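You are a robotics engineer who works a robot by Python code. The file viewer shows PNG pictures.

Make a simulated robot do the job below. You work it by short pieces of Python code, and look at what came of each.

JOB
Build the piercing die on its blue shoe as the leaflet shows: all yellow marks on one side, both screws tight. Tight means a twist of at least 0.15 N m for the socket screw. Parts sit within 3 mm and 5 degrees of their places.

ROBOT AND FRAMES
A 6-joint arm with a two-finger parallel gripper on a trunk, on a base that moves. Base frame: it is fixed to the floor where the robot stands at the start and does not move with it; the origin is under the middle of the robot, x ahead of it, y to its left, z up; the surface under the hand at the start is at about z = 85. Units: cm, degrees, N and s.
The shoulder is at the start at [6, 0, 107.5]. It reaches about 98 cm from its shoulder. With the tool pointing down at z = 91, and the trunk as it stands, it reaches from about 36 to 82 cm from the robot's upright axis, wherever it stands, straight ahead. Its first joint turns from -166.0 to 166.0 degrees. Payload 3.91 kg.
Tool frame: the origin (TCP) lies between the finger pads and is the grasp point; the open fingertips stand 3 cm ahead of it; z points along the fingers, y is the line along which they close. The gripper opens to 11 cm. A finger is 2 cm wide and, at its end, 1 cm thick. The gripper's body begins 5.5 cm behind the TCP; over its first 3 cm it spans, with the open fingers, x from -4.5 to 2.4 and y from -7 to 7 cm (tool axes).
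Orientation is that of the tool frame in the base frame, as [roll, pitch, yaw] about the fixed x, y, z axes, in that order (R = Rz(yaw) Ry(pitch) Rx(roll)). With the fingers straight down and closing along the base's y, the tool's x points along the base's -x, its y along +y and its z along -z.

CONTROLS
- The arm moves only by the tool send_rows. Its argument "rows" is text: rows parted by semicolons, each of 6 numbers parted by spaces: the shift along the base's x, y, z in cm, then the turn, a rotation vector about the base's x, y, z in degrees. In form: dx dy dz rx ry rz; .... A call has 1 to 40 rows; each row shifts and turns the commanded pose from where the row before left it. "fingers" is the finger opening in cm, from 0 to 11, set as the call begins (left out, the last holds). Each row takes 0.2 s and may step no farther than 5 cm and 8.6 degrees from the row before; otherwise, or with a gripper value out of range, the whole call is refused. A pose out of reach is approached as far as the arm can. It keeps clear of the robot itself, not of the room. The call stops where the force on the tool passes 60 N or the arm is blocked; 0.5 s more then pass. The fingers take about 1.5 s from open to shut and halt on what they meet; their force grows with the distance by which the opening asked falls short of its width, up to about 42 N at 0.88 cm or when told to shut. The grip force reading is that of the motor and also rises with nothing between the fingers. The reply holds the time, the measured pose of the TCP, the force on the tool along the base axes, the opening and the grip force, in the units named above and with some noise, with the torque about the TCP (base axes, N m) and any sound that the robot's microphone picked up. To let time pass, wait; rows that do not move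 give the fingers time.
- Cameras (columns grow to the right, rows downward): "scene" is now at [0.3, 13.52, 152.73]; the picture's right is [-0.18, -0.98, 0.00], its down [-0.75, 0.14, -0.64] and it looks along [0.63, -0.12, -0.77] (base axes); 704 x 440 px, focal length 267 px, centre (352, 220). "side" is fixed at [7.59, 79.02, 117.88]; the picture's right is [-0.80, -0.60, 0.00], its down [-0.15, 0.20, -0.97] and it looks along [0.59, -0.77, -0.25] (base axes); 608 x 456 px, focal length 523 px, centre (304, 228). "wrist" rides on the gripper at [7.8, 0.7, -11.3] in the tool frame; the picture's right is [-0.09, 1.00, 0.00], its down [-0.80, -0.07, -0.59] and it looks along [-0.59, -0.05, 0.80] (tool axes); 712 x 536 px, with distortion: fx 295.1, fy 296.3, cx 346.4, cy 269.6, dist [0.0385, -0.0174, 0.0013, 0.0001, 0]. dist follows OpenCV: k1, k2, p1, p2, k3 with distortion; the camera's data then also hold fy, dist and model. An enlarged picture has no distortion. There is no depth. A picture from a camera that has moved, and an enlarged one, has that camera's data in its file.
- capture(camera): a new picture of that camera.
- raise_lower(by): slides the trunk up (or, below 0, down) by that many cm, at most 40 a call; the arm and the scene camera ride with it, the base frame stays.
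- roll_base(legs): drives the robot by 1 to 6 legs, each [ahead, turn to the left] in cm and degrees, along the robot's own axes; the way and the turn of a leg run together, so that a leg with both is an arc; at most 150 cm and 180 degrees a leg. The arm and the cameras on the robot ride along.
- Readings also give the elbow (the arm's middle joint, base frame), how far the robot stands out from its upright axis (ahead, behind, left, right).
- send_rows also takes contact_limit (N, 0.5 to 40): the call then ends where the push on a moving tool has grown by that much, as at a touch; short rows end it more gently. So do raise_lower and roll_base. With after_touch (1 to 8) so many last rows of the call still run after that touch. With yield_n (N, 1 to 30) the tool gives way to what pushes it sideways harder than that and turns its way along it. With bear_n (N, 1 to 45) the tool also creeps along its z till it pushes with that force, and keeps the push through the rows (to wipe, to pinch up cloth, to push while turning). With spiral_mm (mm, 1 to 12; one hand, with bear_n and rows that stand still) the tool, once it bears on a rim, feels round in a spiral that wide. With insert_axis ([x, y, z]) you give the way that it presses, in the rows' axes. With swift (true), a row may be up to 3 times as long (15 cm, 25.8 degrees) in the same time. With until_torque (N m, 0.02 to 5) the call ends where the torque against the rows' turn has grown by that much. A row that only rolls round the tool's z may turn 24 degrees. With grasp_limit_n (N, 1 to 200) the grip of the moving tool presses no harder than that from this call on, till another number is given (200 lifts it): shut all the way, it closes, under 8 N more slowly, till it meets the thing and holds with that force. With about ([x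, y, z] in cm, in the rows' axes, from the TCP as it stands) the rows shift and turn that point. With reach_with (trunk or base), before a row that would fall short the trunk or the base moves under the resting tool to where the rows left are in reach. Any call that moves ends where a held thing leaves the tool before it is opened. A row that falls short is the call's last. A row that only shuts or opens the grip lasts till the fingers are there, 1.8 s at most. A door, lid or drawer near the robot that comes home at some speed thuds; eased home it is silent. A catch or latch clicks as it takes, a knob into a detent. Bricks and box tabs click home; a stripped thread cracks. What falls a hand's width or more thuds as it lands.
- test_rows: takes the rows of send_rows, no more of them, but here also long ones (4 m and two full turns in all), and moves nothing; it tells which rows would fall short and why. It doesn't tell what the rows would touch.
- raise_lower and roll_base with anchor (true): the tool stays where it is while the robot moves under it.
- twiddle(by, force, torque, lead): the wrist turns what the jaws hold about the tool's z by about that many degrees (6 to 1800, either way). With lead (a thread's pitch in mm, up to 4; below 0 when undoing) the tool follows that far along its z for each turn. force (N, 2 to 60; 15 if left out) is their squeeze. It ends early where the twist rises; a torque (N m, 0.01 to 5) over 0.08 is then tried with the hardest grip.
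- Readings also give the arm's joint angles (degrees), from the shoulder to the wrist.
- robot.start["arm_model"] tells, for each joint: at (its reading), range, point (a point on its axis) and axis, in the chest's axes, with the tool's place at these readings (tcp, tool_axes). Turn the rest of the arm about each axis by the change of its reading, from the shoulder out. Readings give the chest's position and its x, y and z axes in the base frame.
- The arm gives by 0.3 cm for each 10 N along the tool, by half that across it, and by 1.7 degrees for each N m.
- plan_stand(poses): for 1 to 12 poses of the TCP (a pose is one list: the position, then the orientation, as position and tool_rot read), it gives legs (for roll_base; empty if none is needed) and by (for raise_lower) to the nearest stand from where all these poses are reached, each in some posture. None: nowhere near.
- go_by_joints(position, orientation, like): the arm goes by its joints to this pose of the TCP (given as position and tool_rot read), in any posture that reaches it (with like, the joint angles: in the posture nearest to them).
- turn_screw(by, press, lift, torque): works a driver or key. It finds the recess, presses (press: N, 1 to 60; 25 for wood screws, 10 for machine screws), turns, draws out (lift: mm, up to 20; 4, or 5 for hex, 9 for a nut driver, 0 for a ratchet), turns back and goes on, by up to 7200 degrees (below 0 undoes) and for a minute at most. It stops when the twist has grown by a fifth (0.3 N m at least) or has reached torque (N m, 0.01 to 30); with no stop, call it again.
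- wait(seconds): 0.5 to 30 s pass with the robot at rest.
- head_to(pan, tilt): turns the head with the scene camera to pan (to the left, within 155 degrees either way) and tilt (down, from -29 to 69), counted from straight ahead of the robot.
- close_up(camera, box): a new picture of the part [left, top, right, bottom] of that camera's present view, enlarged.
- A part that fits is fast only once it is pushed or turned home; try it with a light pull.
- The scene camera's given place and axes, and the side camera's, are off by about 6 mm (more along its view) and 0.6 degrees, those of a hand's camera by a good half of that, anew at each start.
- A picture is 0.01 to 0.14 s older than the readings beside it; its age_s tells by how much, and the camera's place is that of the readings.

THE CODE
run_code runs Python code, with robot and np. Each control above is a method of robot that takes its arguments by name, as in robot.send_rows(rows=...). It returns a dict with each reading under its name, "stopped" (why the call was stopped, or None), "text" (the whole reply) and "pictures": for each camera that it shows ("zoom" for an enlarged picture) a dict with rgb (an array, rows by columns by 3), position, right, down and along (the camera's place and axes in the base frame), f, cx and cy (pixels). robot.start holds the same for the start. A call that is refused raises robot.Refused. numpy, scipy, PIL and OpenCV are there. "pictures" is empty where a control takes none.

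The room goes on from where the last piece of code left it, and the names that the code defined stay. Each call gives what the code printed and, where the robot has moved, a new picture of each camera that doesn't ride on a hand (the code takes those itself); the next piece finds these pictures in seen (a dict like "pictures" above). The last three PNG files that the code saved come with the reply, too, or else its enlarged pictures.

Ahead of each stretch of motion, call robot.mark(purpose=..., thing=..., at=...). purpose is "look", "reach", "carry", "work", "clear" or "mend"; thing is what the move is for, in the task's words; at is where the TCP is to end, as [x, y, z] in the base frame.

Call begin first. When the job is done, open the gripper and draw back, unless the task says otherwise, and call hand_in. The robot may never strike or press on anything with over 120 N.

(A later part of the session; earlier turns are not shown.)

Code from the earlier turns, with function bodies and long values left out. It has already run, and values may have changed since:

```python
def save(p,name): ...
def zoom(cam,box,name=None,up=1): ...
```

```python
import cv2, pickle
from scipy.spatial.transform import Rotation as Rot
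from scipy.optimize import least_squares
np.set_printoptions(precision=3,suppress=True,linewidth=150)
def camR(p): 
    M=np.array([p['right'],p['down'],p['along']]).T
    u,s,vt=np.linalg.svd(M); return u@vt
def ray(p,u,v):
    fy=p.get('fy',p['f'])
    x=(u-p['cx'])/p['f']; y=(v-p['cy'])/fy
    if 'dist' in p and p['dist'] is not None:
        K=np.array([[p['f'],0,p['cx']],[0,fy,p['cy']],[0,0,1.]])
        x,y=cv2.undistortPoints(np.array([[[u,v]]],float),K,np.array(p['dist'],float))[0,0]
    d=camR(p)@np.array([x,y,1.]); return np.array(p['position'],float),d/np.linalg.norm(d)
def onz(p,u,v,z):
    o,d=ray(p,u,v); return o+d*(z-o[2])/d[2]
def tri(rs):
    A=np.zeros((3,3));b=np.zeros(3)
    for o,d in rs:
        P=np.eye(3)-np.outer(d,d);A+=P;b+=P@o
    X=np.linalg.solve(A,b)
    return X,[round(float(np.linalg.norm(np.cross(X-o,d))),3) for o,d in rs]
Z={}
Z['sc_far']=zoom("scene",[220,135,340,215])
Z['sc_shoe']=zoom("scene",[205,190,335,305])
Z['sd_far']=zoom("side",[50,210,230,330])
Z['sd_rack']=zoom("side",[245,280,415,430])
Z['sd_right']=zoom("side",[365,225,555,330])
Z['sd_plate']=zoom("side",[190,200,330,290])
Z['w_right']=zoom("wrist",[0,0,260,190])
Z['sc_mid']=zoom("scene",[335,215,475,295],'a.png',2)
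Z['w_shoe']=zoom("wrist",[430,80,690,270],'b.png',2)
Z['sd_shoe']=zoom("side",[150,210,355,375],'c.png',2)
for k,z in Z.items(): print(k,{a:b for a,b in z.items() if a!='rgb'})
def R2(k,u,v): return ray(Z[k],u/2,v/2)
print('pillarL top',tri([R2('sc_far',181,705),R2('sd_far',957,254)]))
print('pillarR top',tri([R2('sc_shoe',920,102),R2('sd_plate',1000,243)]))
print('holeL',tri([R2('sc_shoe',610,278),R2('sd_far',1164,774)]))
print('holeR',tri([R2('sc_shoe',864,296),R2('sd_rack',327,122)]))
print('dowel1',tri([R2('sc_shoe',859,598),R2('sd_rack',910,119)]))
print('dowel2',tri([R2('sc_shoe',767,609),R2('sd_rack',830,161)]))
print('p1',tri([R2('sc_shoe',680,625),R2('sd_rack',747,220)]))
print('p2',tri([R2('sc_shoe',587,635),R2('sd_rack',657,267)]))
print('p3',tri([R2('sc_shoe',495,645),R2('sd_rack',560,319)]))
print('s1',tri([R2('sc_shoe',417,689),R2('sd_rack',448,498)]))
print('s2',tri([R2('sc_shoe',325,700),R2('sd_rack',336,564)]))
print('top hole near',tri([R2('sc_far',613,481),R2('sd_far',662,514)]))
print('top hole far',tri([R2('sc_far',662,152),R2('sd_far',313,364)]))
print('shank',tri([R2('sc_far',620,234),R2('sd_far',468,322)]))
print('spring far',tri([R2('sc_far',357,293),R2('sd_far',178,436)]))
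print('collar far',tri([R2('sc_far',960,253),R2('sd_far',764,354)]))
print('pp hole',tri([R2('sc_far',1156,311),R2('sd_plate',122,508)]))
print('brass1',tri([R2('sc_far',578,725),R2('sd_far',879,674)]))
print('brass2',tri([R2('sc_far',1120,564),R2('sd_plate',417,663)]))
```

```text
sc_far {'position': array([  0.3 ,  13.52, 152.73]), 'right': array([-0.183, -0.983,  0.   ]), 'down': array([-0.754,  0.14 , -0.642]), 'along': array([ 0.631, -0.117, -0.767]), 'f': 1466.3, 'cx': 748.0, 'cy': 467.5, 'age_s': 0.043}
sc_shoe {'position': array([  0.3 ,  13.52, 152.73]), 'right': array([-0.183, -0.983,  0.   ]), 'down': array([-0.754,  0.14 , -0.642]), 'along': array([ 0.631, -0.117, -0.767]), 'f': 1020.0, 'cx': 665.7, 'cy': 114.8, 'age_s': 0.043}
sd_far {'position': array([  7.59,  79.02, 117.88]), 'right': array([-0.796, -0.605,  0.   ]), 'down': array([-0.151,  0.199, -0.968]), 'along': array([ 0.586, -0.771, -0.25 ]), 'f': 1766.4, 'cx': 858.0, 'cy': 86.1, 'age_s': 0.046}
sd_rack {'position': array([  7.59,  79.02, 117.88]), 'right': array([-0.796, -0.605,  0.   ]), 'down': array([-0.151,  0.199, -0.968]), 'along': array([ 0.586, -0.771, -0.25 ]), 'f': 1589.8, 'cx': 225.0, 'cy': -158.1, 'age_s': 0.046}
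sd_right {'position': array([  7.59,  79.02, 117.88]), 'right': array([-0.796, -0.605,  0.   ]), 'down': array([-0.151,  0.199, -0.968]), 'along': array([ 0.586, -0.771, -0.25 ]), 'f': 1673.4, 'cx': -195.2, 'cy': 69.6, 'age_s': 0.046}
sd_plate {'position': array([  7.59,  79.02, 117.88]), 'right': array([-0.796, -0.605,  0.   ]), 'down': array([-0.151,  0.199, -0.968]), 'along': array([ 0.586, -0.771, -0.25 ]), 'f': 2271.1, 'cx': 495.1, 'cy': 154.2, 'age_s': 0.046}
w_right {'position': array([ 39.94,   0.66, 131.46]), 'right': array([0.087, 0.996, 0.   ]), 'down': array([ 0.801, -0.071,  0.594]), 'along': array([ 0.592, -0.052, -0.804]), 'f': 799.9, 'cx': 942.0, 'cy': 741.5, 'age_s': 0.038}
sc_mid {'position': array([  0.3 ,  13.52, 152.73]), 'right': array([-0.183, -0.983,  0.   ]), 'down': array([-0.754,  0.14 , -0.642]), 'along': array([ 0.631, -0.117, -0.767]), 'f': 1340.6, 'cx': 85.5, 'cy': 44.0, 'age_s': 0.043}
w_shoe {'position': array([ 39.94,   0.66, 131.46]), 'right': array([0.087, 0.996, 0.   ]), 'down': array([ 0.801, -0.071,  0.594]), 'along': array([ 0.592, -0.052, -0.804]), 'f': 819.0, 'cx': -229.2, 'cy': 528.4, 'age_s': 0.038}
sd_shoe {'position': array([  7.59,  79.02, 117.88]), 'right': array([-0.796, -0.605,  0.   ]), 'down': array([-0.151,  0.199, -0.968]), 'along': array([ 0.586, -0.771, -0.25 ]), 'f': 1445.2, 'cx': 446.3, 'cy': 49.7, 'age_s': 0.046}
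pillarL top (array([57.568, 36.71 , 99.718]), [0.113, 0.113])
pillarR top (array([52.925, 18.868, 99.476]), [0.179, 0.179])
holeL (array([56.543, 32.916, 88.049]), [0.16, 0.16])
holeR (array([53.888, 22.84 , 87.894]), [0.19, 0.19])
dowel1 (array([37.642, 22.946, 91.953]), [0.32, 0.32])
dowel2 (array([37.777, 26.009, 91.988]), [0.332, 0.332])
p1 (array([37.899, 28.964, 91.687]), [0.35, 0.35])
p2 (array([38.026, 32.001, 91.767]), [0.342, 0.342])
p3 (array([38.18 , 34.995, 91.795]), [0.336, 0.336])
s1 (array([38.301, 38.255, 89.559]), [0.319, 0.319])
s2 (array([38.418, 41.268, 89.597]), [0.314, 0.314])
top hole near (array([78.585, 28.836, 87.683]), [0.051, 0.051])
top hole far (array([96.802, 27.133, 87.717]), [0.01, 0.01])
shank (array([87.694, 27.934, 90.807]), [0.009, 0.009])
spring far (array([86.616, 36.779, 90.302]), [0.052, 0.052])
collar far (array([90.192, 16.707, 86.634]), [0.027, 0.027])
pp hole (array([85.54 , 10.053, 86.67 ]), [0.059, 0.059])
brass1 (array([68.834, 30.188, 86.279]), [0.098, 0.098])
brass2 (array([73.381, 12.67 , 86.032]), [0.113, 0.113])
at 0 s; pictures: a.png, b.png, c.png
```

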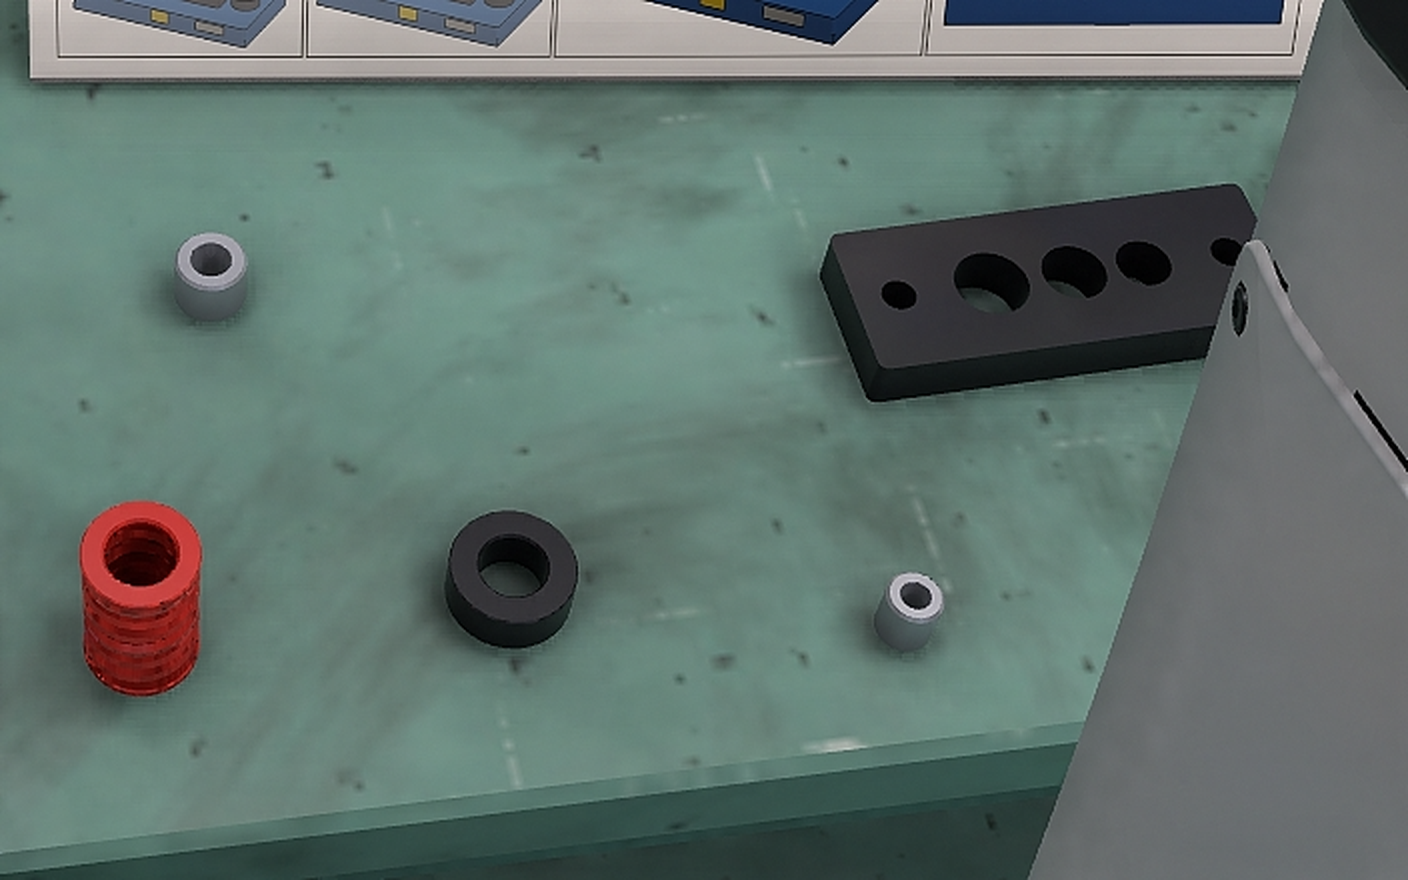

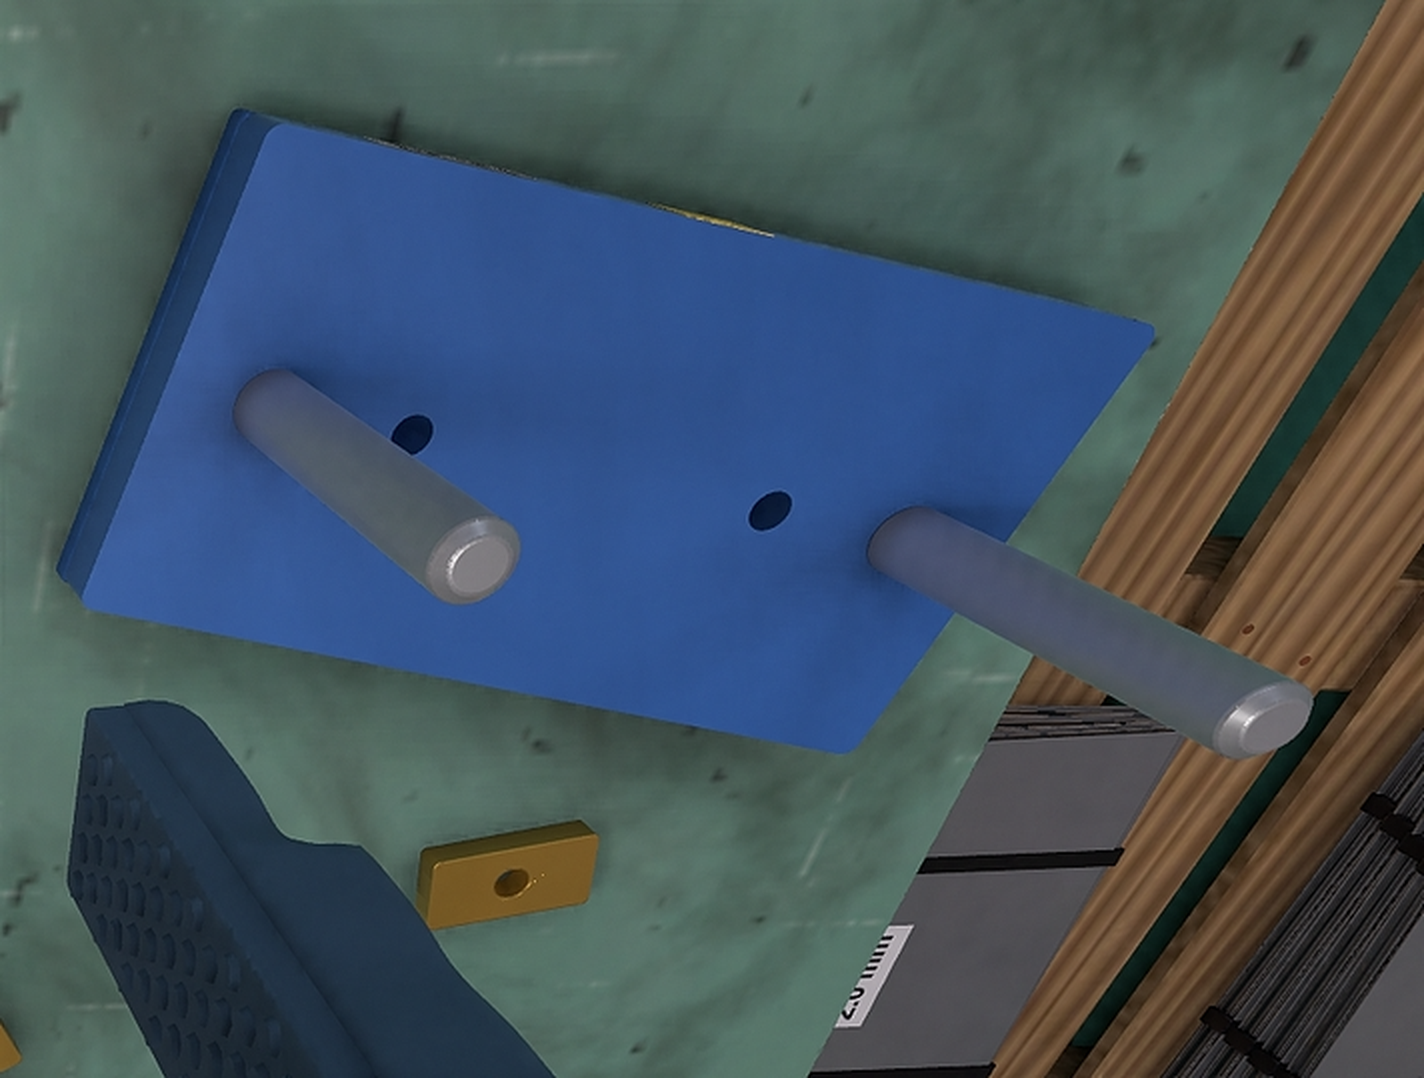

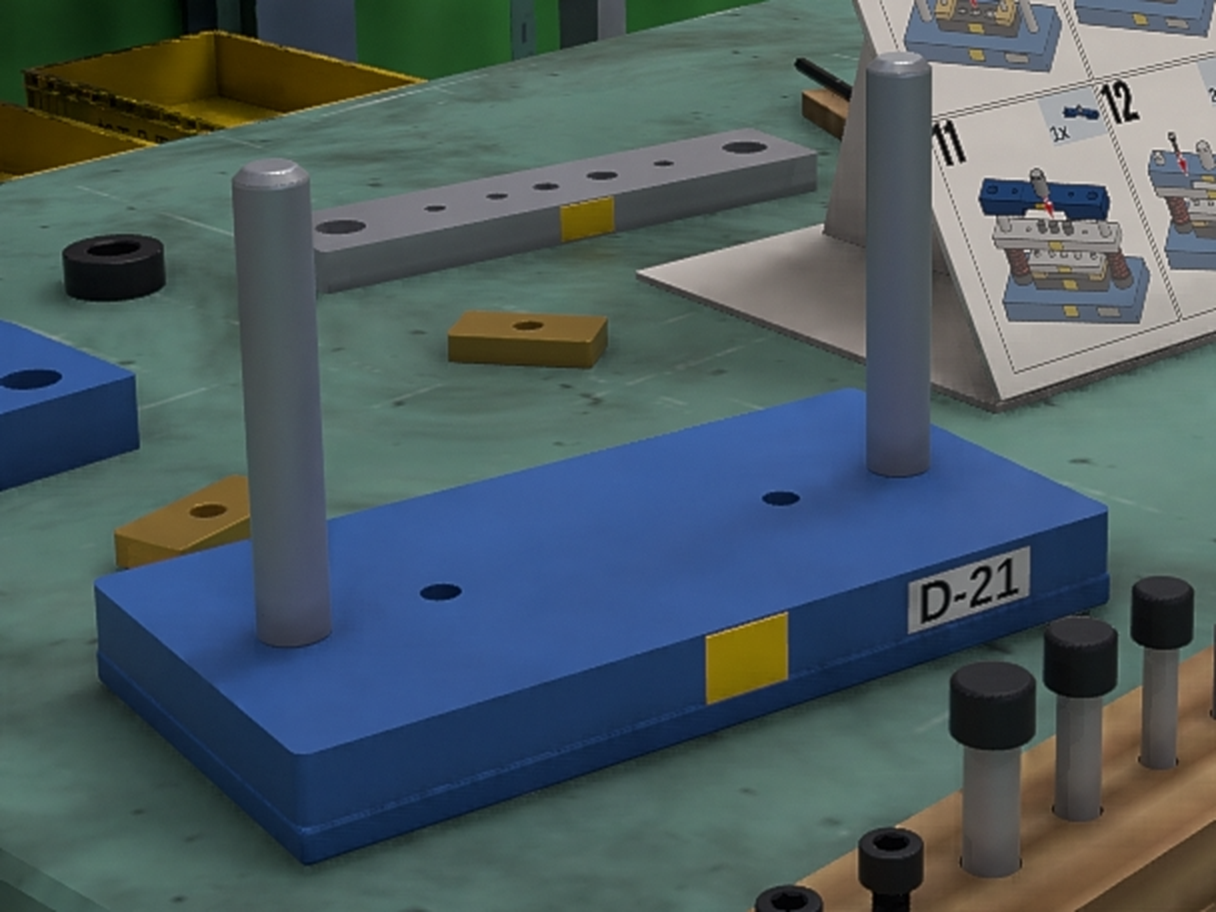

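```python
S=robot.start['pictures']; sc=S['scene']; sd=S['side']
print('leaf TL',tri([ray(sc,336.2,121.2),ray(sd,268.5,129)]))
print('leaf TR',tri([ray(sc,475,120),ray(sd,406,122)]))
print('leaf BL',tri([ray(sc,338,218.7),ray(sd,325,283)]))
print('leaf BR',onz(sd,454,240,85))
print('leaf foot back',onz(sd,257.5,259.5,85.2))
print('table edge',onz(sc,205,312,85),onz(sc,435,287,85),onz(sc,657,257,85),onz(sc,243,143,85))
print('platform',tri([ray(sc,312,357),ray(sd,566,350)]), [onz(sc,360,343,z) for z in (85,90)])
for n,(a,b) in dict(pp_holeR=((758,383),86.6),pp_holeL=((122,508),86.6),pp_mid=((445,445),86.6),key=((845,252),87.5)).items():
    print(n,onz(Z['sd_plate'],a[0]/2,a[1]/2,b))
print('bushL',tri([R2('sc_mid',211,259),R2('sd_right',103,473)]))
print('bushS',tri([R2('sc_mid',915,595),R2('sd_right',856,421)]),tri([R2('w_right',1163,-8),R2('sd_right',856,421)]))
print('bushM',tri([R2('w_right',421,457),R2('sd_right',852,227)]))
print('spring near',tri([R2('sc_mid',141,553),R2('sd_right',444,494)]))
print('collar near',tri([R2('sc_mid',513,564),R2('sd_right',609,512)]))
print('die h1',tri([R2('sc_mid',898,294),R2('sd_right',568,330),R2('w_right',1175,540)]))
print('die h2',tri([R2('sd_right',699,257),R2('w_right',758,567)]))
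print('strip h1',tri([R2('sd_right',939,339),R2('w_right',682,107)]))
print('strip h2',tri([R2('sd_right',1061,270),R2('w_right',200,105)]))
zoom("side",[340,0,470,110],'a.png',2)
zoom("scene",[320,40,440,160],'b.png',2)
zoom("side",[480,250,608,456],'c.png',2)
for P in ([87.7,27.9,89,180,0,180],[86.6,36.8,90,180,0,180],[90.2,16.7,89,180,0,180],[82.5,1.3,89,180,0,90]):
    print(P,robot.plan_stand(poses=[P])['text'])
```

```text
leaf TL (array([ 72.173,   4.856, 111.456]), [0.009, 0.009])
leaf TR (array([ 64.492, -35.042, 111.578]), [0.38, 0.38])
leaf BL (array([57.101,  7.678, 85.462]), [0.053, 0.053])
leaf BR [ 50.381 -34.62   85.   ]
leaf foot back [76.278  4.212 85.2  ]
table edge [32.613 45.939 85.   ] [ 28.355 -14.808  85.   ] [ 25.386 -83.227  85.   ] [107.84   41.943  85.   ]
platform (array([16.077, 19.364, 90.196]), [0.322, 0.322]) [array([17.984,  8.283, 85.   ]), array([16.679,  8.67 , 90.   ])]
pp_holeR [81.071 -7.738 86.6  ]
pp_holeL [85.858  9.822 86.6  ]
pp_mid [83.512  1.354 86.6  ]
key [ 85.949 -17.355  87.5  ]
bushL (array([48.094,  3.48 , 86.624]), [0.271, 0.271])
bushS (array([ 33.395, -13.651,  86.403]), [0.381, 0.381]) (array([ 33.631, -13.654,  86.582]), [0.124, 0.124])
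bushM (array([ 40.044, -33.963,  86.563]), [0.205, 0.205])
spring near (array([36.667,  7.686, 89.827]), [0.351, 0.351])
collar near (array([36.461, -2.919, 86.221]), [0.35, 0.35])
die h1 (array([ 43.149, -16.863,  86.431]), [0.283, 0.339, 0.101])
die h2 (array([ 42.91 , -27.191,  86.559]), [0.189, 0.189])
strip h1 (array([ 34.472, -24.794,  86.005]), [0.183, 0.183])
strip h2 (array([ 33.53 , -35.158,  85.949]), [0.19, 0.19])
[87.7, 27.9, 89, 180, 0, 180] legs: None
by: None
[86.6, 36.8, 90, 180, 0, 180] legs: None
by: None
[90.2, 16.7, 89, 180, 0, 180] legs: None
by: None
[82.5, 1.3, 89, 180, 0, 90] legs: [[7.5, 0.0]]
by: 0.0
at 0 s; pictures: scene, side, a.png, b.png, c.png
```

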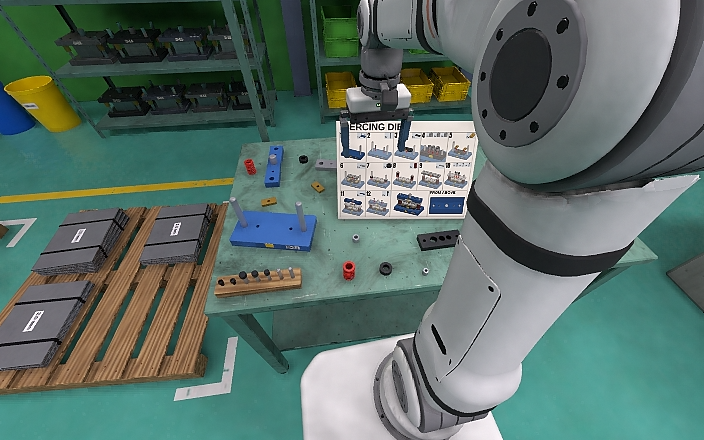

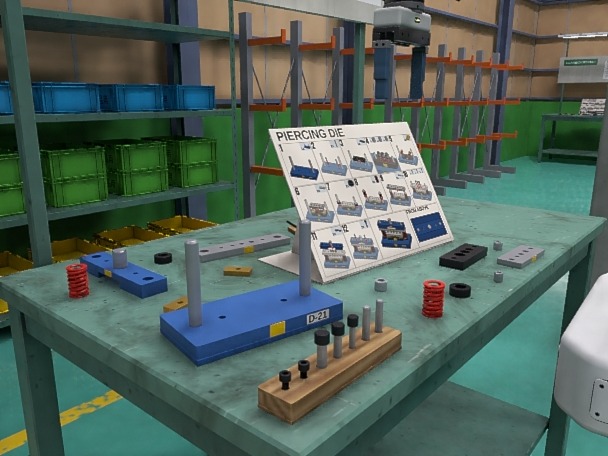

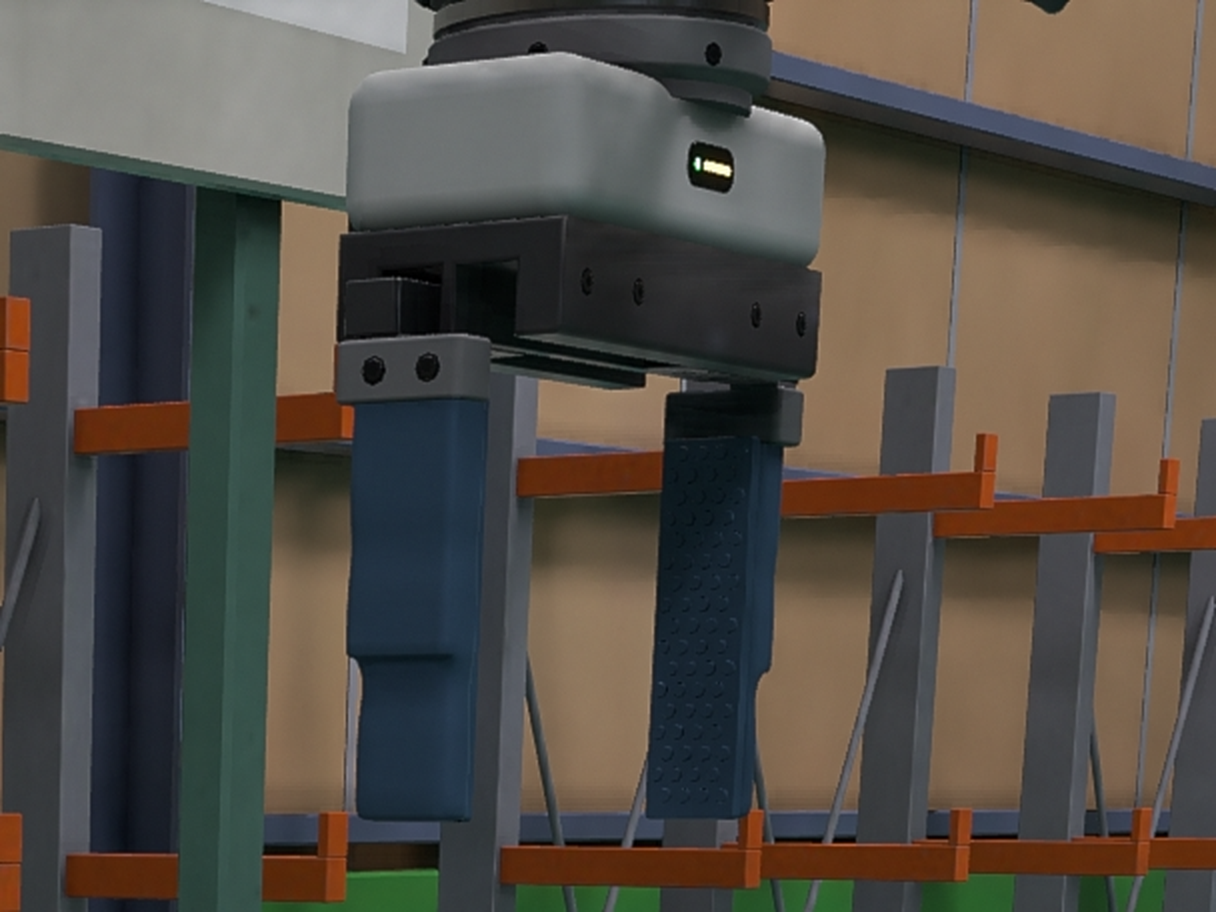

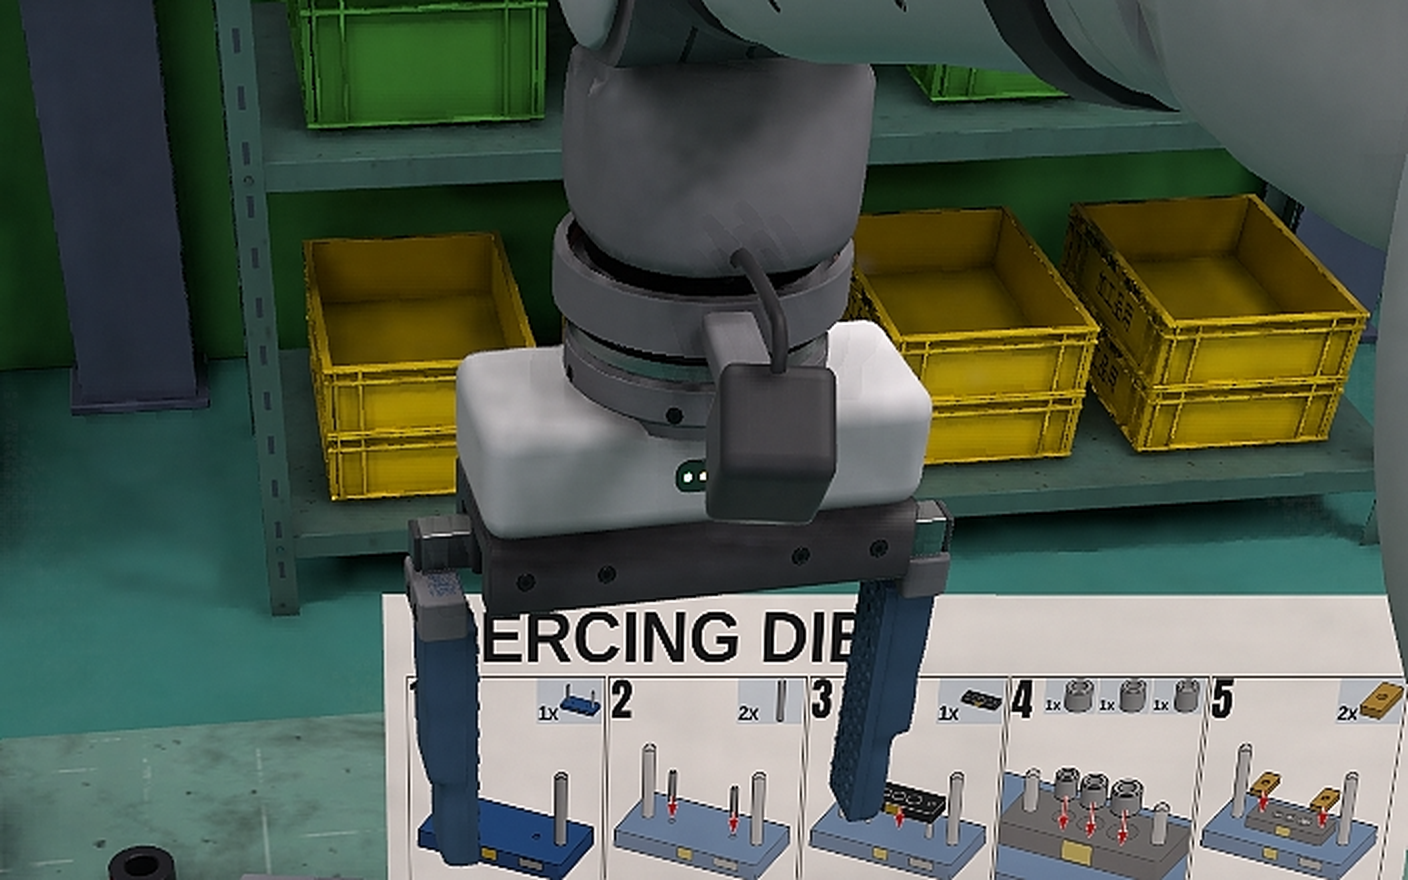

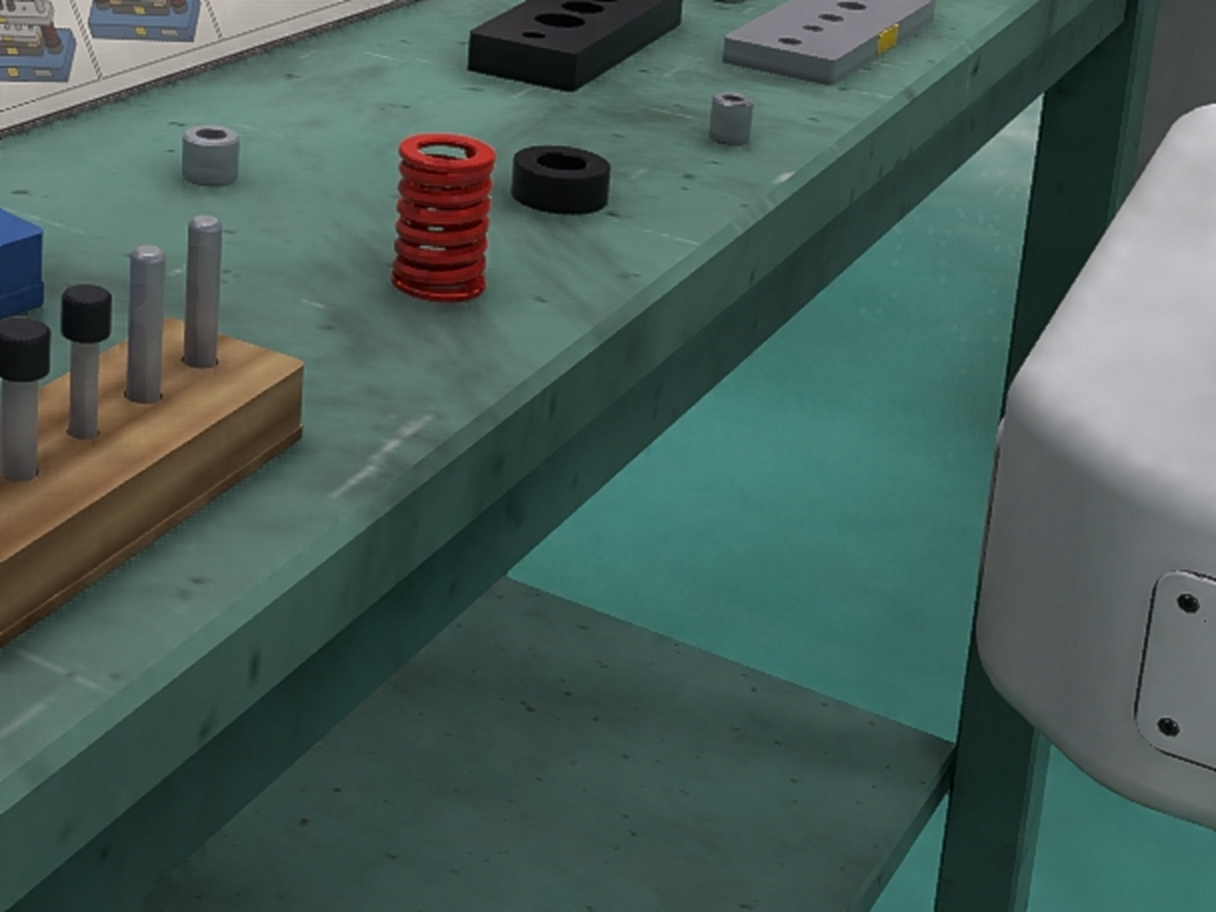

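```python
print('leg FL foot',onz(sc,281,372,0),onz(sc,290,366,0))
z=zoom("scene",[200,280,440,430],'a.png',2)
Z['sc_under']=z
z=zoom("side",[380,300,608,456],'b.png',2); Z['sd_under']=z
def Rtool(yaw,lean=0.):
    # yaw: azimuth of tool +x when vertical; lean>0: fingers tip away from +x side (hand leans toward its +x side)
    R0=Rot.from_euler('xyz',[180,0,yaw],degrees=True)
    return R0*Rot.from_euler('y',-lean,degrees=True)
def eul(R): return list(R.as_euler('xyz',degrees=True))
print(Rtool(180,30).as_matrix())
for x in (80,82,84,86,88,90,92):
  for y in (0,15,30):
    print(x,y,robot.plan_stand(poses=[[x,y,89,180,0,180]])['text'].replace('\n',' '))
```

```text
leg FL foot [33.968 43.773  0.   ] [35.877 39.201  0.   ]
[[-0.866  0.     0.5  ]
 [ 0.     1.     0.   ]
 [-0.5    0.    -0.866]]
80 0 legs: [[7.5, 0.0]] by: 0.0
80 15 legs: [[0.0, 45.0], [10.61, 0.0], [0.0, -45.0]] by: 0.0
80 30 legs: [[0.0, 45.0], [10.61, 0.0], [0.0, -45.0]] by: 0.0
82 0 legs: [[7.5, 0.0]] by: 0.0
82 15 legs: [[0.0, 45.0], [10.61, 0.0], [0.0, -45.0]] by: 0.0
82 30 legs: [[0.0, 45.0], [10.61, 0.0], [0.0, -45.0]] by: 0.0
84 0 legs: [[7.5, 0.0]] by: 0.0
84 15 legs: [[0.0, 45.0], [10.61, 0.0], [0.0, -45.0]] by: 0.0
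84 30 legs: None by: None
86 0 legs: [[7.5, 0.0]] by: 0.0
86 15 legs: [[0.0, 45.0], [10.61, 0.0], [0.0, -45.0]] by: 0.0
86 30 legs: None by: None
88 0 legs: None by: None
88 15 legs: None by: None
88 30 legs: None by: None
90 0 legs: None by: None
90 15 legs: None by: None
90 30 legs: None by: None
92 0 legs: None by: None
92 15 legs: None by: None
92 30 legs: None by: None
at 0 s; pictures: scene, side, a.png, b.png
```

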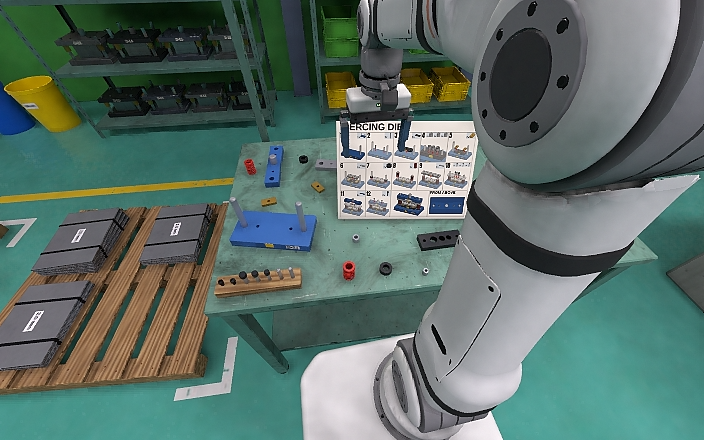

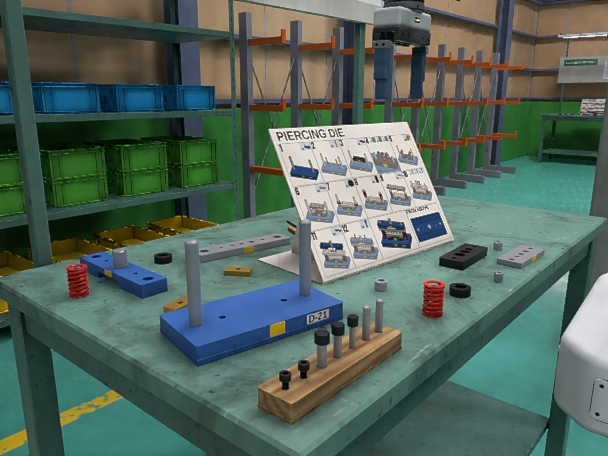

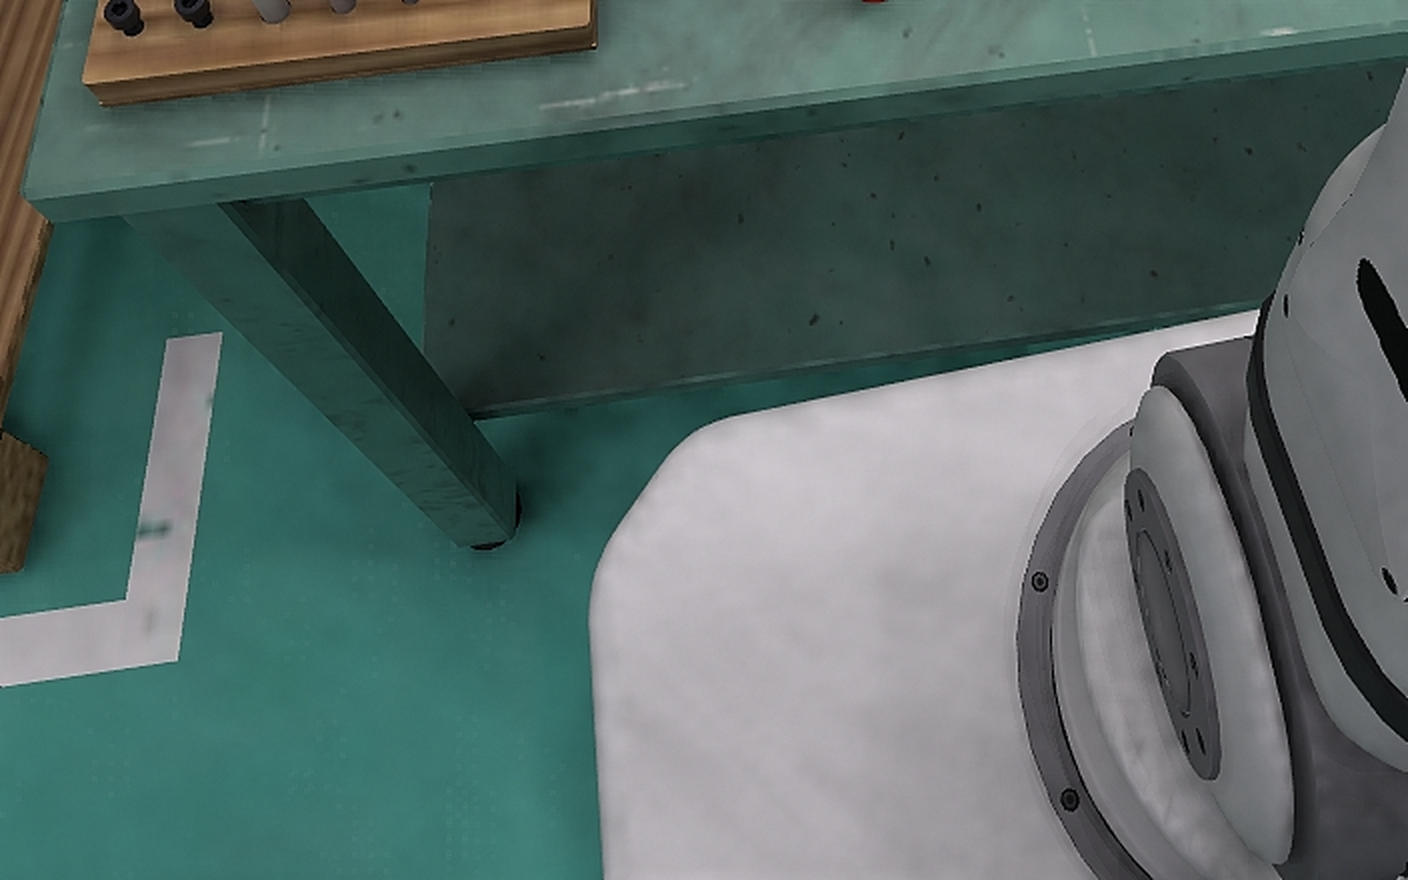

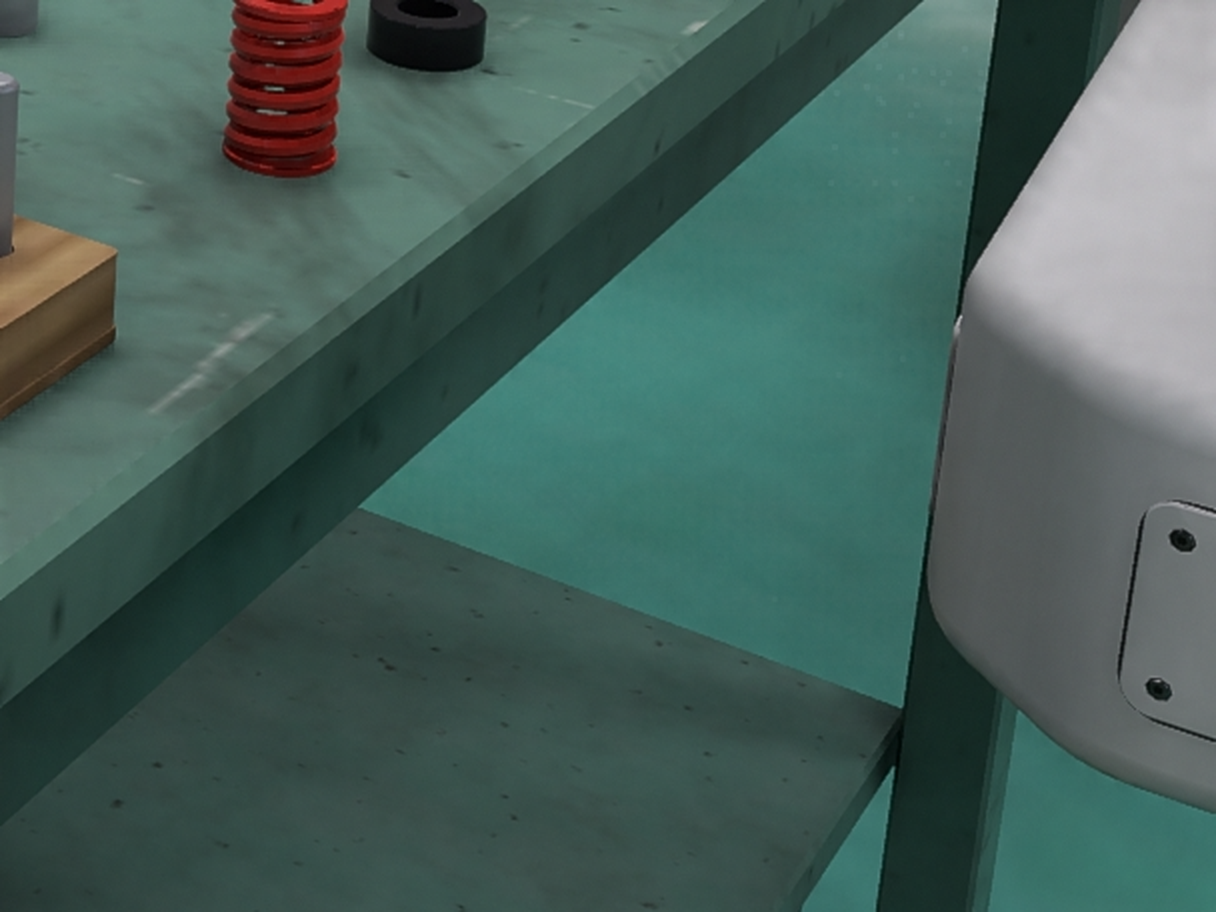

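```python
lib = r'''
import numpy as np, cv2, time
from PIL import Image, ImageDraw
from scipy.spatial.transform import Rotation as Rot, Slerp
from scipy.optimize import least_squares
from scipy import ndimage as ndi
def U(az): return np.array([np.cos(np.radians(az)),np.sin(np.radians(az)),0.])
ZH=np.array([0,0,1.])
def campose(p,err=None):
    e=ERR[p['cam']] if err is None else err
    R=camR(p); o=np.array(p['position'],float)
    return o+R@e[:3], R@Rot.from_rotvec(np.radians(e[3:])).as_matrix()
def proj(p,X,err=None):
    o,R=campose(p,err); Y=(np.asarray(X,float)-o)@R
    return np.stack([p['f']*Y[...,0]/Y[...,2]+p['cx'],p['f']*Y[...,1]/Y[...,2]+p['cy']],-1),Y[...,2]
def cray(p,uv,err=None):
    o,R=campose(p,err); uv=np.asarray(uv,float)
    d=np.stack([(uv[...,0]-p['cx'])/p['f'],(uv[...,1]-p['cy'])/p['f'],np.ones(uv.shape[:-1])],-1)@R.T
    return o,d/np.linalg.norm(d,axis=-1,keepdims=True)
def conz(p,uv,z,err=None):
    o,d=cray(p,uv,err); return o+d*((z-o[2])/d[...,2])[...,None]
def zm(cam,box):
    z=robot.close_up(camera=cam,box=[float(b) for b in box])['pictures']['zoom']; z=dict(z); z['cam']=cam; return z
def cap(cam):
    z=dict(robot.capture(camera=cam)['pictures'][cam]); z['cam']=cam; return z
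def toolof(w):
    R=camR(w)@MR.T; return np.array(w['position'],float)-R@MT, Rot.from_matrix(R)
def pose():
    return toolof(cap('wrist'))
def rawpix(w,X):
    o,R=campose(w); Y=(np.asarray(X,float).reshape(-1,3)-o)@R
    K=np.array([[w['f'],0,w['cx']],[0,w.get('fy',w['f']),w['cy']],[0,0,1.]])
    d=np.array(w['dist'],float) if 'dist' in w else np.zeros(5)
    return cv2.projectPoints(Y,np.zeros(3),np.zeros(3),K,d)[0].reshape(-1,2),Y[:,2]
def look(cam,X,rad=None,k=6.):
    w=cap(cam); H,W=w['rgb'].shape[:2]; uv,d=rawpix(w,X)
    c=(uv.min(0)+uv.max(0))/2; ext=(uv.max(0)-uv.min(0))/2
    if rad: ext=ext+rad*w['f']/d.min()
    k=max(1.05,min(k,W/2/max(ext[0],1),H/2/max(ext[1],1))); hw,hh=W/2/k,H/2/k
    c=np.clip(c,[hw,hh],[W-hw,H-hh])
    return zm(cam,[c[0]-hw,c[1]-hh,c[0]+hw,c[1]+hh])
def tiles(cam,box=None,k=3.):
    W,H={'wrist':(712,536),'scene':(704,440),'side':(608,456)}[cam]
    if box is None: box=[0,0,712,330]
    tw,th=W/k,H/k
    nx=int(np.ceil((box[2]-box[0])/tw*1.05-1e-6)); ny=int(np.ceil((box[3]-box[1])/th*1.05-1e-6))
    return [zm(cam,[x,y,x+tw,y+th]) for y in np.linspace(box[1],box[3]-th,ny) for x in np.linspace(box[0],box[2]-tw,nx)]
def sample(ps,X):
    if isinstance(ps,dict): ps=[ps]
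    out=np.zeros(X.shape[:-1]+(3,),np.float32); best=np.zeros(X.shape[:-1])
    for p in ps:
        uv,d=proj(p,X); H,W=p['rgb'].shape[:2]
        m=np.minimum(np.minimum(uv[...,0],W-uv[...,0]),np.minimum(uv[...,1],H-uv[...,1]))-1; m[d<1]=-1
        s=m>best
        if not s.any(): continue
        im=cv2.remap(p['rgb'].astype(np.float32),(uv[...,0]-.5).astype(np.float32),(uv[...,1]-.5).astype(np.float32),cv2.INTER_LINEAR)
        out[s]=im[s]; best[s]=m[s]
    return out,best>0
def grid(c,hx,hy,res,a=(1,0,0),b=(0,1,0)):
    # picture: up = a, left = b
    i=np.arange(hx,-hx,-res); j=np.arange(hy,-hy,-res)
    return np.asarray(c,float)+i[:,None,None]*np.asarray(a,float)+j[None,:,None]*np.asarray(b,float)
def ortho(ps,c,hx,hy,res,name=None,a=(1,0,0),b=(0,1,0),step=1.,gam=1.,marks=()):
    im,_=sample(ps,grid(c,hx,hy,res,a,b)); im=(255*(np.clip(im,0,255)/255)**gam).astype(np.uint8)
    I=Image.fromarray(im); D=ImageDraw.Draw(I)
    if step:
        for k in np.arange(-int(hx/step),int(hx/step)+1)*step:
            y=(hx-k)/res; D.line([0,y,8,y],fill=(255,255,0)); D.text((10,y-5),'%.1f'%(np.dot(c,a)+k),fill=(255,255,0))
        for k in np.arange(-int(hy/step),int(hy/step)+1)*step:
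            x=(hy-k)/res; D.line([x,0,x,8],fill=(255,255,0)); D.text((x-10,10),'%.1f'%(np.dot(c,b)+k),fill=(255,255,0))
    for m,r in marks:
        d=np.asarray(m)-c; x=(hy-d@np.asarray(b))/res; y=(hx-d@np.asarray(a))/res
        if r: D.ellipse([x-r/res,y-r/res,x+r/res,y+r/res],outline=(255,0,255))
        D.line([x-4,y,x+4,y],fill=(255,0,255)); D.line([x,y-4,x,y+4],fill=(255,0,255))
    if name: I.save(name)
    return I
def show(p,name=None,pts=(),up=1,gam=1.,col=(255,0,255)):
    I=Image.fromarray((255*(p['rgb']/255.)**gam).astype(np.uint8))
    if up!=1: I=I.resize((int(I.width*up),int(I.height*up)),Image.BICUBIC)
    D=ImageDraw.Draw(I)
    for P in pts:
        uv,_=proj(p,np.asarray(P,float).reshape(-1,3))
        for u,v in uv*up: D.ellipse([u-1,v-1,u+1,v+1],fill=col)
    if name: I.save(name)
    return I
def cat(ims,name,cols=2):
    w=max(i.width for i in ims); h=max(i.height for i in ims); rows=(len(ims)+cols-1)//cols
    I=Image.new('RGB',(w*cols,h*rows))
    for k,i in enumerate(ims): I.paste(i,((k%cols)*w,(k//cols)*h))
    I.save(name)
def ring(c,r,n=48,a=(1,0,0),b=(0,1,0)):
    t=np.linspace(0,2*np.pi,n,endpoint=False)
    return np.asarray(c,float)+r*(np.cos(t)[:,None]*np.asarray(a)+np.sin(t)[:,None]*np.asarray(b))
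def circ(p,c,r,win=0.25,sign=0,arc=None,fixr=False,it=3):
    """fit a level circle near c with radius near r; sign +1: brighter outside"""
    c=np.array(c,float); r0=r
    t=np.radians(np.arange(0,360,4.) if arc is None else np.concatenate([np.arange(a,b,3.) for a,b in arc])); D=np.stack([np.cos(t),np.sin(t),0*t],-1)
    for k in range(it):
        rr=np.arange(max(r-win,0.03),r+win,0.004)
        X=c+rr[None,:,None]*D[:,None,:]; im,ok=sample(p,X)
        g=ndi.gaussian_filter1d(np.sqrt(im+4),3.,axis=1,order=1,mode='nearest')
        G=np.linalg.norm(g,axis=-1)
        if sign: G=G*(np.sign(g.sum(-1))==sign)
        G[~ndi.binary_erosion(ok,np.ones((1,15)),border_value=1)]=0
        j=G.argmax(1); s=G.max(1); keep=(s>0.25*np.percentile(s,70))&(j>1)&(j<len(rr)-2)
        P=X[np.arange(len(t)),j][keep][:,:2]
        if len(P)<8: return None
        best=None; rng=np.random.default_rng(0)
        for _ in range(300):
            q=P[rng.choice(len(P),3,replace=False)]
            try: s_=np.linalg.solve(np.c_[2*q,np.ones(3)],(q**2).sum(1))
            except Exception: continue
            R_=np.sqrt(max(s_[2]+s_[0]**2+s_[1]**2,0))
            if abs(R_-r0)>max(0.12,0.1*r0): continue
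            n=(abs(np.linalg.norm(P-s_[:2],axis=1)-R_)<0.012).sum()
            if best is None or n>best[0]: best=(n,s_[0],s_[1],R_)
        if best is None: return None
        x=np.array(best[1:]); inl=abs(np.linalg.norm(P-x[:2],axis=1)-x[2])<0.025
        f=lambda x:np.linalg.norm(P[inl]-x[:2],axis=1)-(r0 if fixr else x[2])
        x=least_squares(f,x,loss='soft_l1',f_scale=0.008).x
        c[:2]=x[:2]; r=r0 if fixr else x[2]; win=max(win*0.5,0.06)
    return dict(c=c,r=float(r),n=int(inl.sum()),rms=float(np.sqrt((f(x)**2).mean())),uv=proj(p,c)[0] if isinstance(p,dict) else None)
def fc(d): return 'none' if d is None else '%s r%.3f n%d e%.3f'%(np.round(d['c'],3),d['r'],d['n'],d['rms'])
def Rtool(yaw,lean=0.):
    return Rot.from_euler('xyz',[180,0,yaw],degrees=True)*Rot.from_euler('y',-lean,degrees=True)
def ypl(R):
    M=R.as_matrix(); y=M[:,1]; psi=(np.degrees(np.arctan2(y[1],y[0]))+90)%360
    lean=np.degrees(np.arctan2(-M[:,2]@U(psi),-M[2,2])); return psi,lean,np.degrees(np.arcsin(y[2]))
def plan(p0,R0,wps,v=4.5,w=8.2,blend=2.5,vend=0.8,vstart=1.2,acc=1.3):
    """wps: (pos,Rot) list, turns between neighbours under 180 deg. Smooth rows."""
    P=[np.array(p0,float)]+[np.array(a[0],float) for a in wps]; Rs=[R0]+[a[1] for a in wps]
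    L=[max(np.linalg.norm(P[i+1]-P[i]),np.degrees((Rs[i+1]*Rs[i].inv()).magnitude())*v/w,1e-4) for i in range(len(wps))]
    s=np.r_[0,np.cumsum(L)]; ss=np.linspace(0,s[-1],600)
    pp=np.stack([np.interp(ss,s,[q[k] for q in P]) for k in range(3)],-1)
    qq=Slerp(s,Rot.concatenate(Rs))(ss).as_quat()
    for i in range(1,len(qq)):
        if qq[i]@qq[i-1]<0: qq[i]*=-1
    if len(wps)>1 and blend>0:
        n=min(int(blend/(ss[1]-ss[0])),250)
        if n>1:
            def sm(a):
                e=np.concatenate([2*a[0]-a[n:0:-1],a,2*a[-1]-a[-2:-n-2:-1]])
                return ndi.uniform_filter1d(e,2*(n//2)*2+1,axis=0)[n:-n]
            pp=sm(pp); qq=sm(qq); pp[-1]=P[-1]
    RR=Rot.from_quat(qq)
    dl=np.maximum(np.linalg.norm(np.diff(pp,axis=0),axis=1),np.degrees((RR[1:]*RR[:-1].inv()).magnitude())*v/w)+1e-9
    s2=np.r_[0,np.cumsum(dl)]; T=s2[-1]
    for n in range(1,200):
        k=np.arange(n); st=np.minimum(v,np.minimum(vstart+acc*k,vend+acc*(n-1-k)))
        if st.sum()>=T: break
    u=np.r_[0,np.cumsum(st)]*T/st.sum()
    pk=np.stack([np.interp(u,s2,pp[:,k]) for k in range(3)],-1)
    Rk=Rot.from_quat(np.stack([np.interp(u,s2,qq[:,k]) for k in range(4)],-1))
    rows=np.c_[np.diff(pk,axis=0),np.degrees((Rk[1:]*Rk[:-1].inv()).as_rotvec())]
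    return rows,pk,Rk
def txt(rows): return '; '.join(' '.join('%.3f'%x for x in r) for r in np.atleast_2d(rows))
def rep(r,tag=''):
    w=cap('wrist'); p,R=toolof(w); LOG.append((r['position'],w['position'],camR(w)))
    extra=[l for l in r['text'].split('\n') if not l.startswith(('clock','position','tool_rot','contact_force','ft_torque','opening','gripper_force','joint angles','elbow','trunk travel','robot x','stands out','chest','head pan'))]
    print(tag,'t%.1f'%r['clock'],'p',np.round(p,2),'psi/lean/roll',np.round(ypl(R),2),'F',r['contact_force'],'T',r['ft_torque'],'open',r['opening'],'gf',r['gripper_force'],'stop',r['stopped'],extra)
    LAST.clear(); LAST.update(r)
    return r
def go(wps,fingers=None,test=False,send={},**kw):
    p0,R0=pose(); rows,pk,Rk=plan(p0,R0,wps,**kw)
    if test:
        print(len(rows),'rows;',robot.test_rows(rows=txt(rows[:40]))['text']); return pk,Rk
    for i in range(0,len(rows),40):
        a=dict(send)
        if fingers is not None and i==0: a['fingers']=fingers
        r=robot.send_rows(rows=txt(rows[i:i+40]),**a)
        if r['stopped']: break
    return rep(r,'go%d'%len(rows))
def rows_(rows,**a): return rep(robot.send_rows(rows=txt(rows),**a),'rows')
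def mark(purpose,thing,at): robot.mark(purpose=purpose,thing=thing,at=[round(float(x),2) for x in at])
# arm model
AM=robot.start['arm_model']
def fk(q,chest=(0,0,107.48),head=0.):
    R=np.eye(3); t=np.zeros(3); fr=[]
    for i in range(7):
        ax=np.array(AM['axis'][i],float); pt=np.array(AM['point'][i],float)
        if np.linalg.norm(ax)>0.5:
            Ri=Rot.from_rotvec(ax/np.linalg.norm(ax)*np.radians(q[i]-AM['at'][i])).as_matrix()
            t=t+R@(pt-Ri@pt); R=R@Ri
        fr.append((R,t))
    H=Rot.from_euler('z',head,degrees=True).as_matrix()
    fr=[(H@a,H@b+np.array(chest)) for a,b in fr]; R,t=fr[-1]
    return R@np.array(AM['tcp'])+t,Rot.from_matrix(R@np.array(AM['tool_axes']).T),fr
def ik(p,R,q0=None,chest=(0,0,107.48),head=0.):
    q0=np.array(AM['at'] if q0 is None else q0,float); idx=[0,1,3,4,5,6]
    def f(x):
        q=q0.copy(); q[idx]=x; a,b,_=fk(q,chest,head); return np.r_[a-p,20*(b*R.inv()).as_rotvec()]
    s=least_squares(f,q0[idx]); q=q0.copy(); q[idx]=s.x; return q,float(np.linalg.norm(s.fun))
'''
open('lib.py','w').write(lib); exec(lib)
ERR={k:np.zeros(6) for k in ('wrist','scene','side')}; LOG=[]; LAST=dict(robot.start)
w=cap('wrist')
R0=np.array(robot.start['chest axes']).T@np.array(AM['tool_axes']).T
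R0=Rot.from_matrix(R0).as_matrix()
MR=R0.T@camR(w); MT=np.array([7.81,0.73,-11.31])
print(pose()[0],ypl(pose()[1]))
t=time.time()
V={}
V['w0']=tiles('wrist',k=4)
V['sc0']=tiles('scene',[205,130,490,310],k=6)
V['sd0']=tiles('side',[40,200,570,430],k=5)
print(time.time()-t,[len(v) for v in V.values()])
ortho(V['w0'],np.array([58,2,85.]),30,45,0.07,'a.png',step=5)
ortho(V['sc0'],np.array([65,10,85.]),38,38,0.07,'b.png',step=5)
```

```text
[ 47.75  -0.07 120.15] (np.float64(180.0), np.float64(0.0), np.float64(0.0))
39.22021818161011 [15, 9, 15]
at 0 s; pictures: a.png, b.png
```

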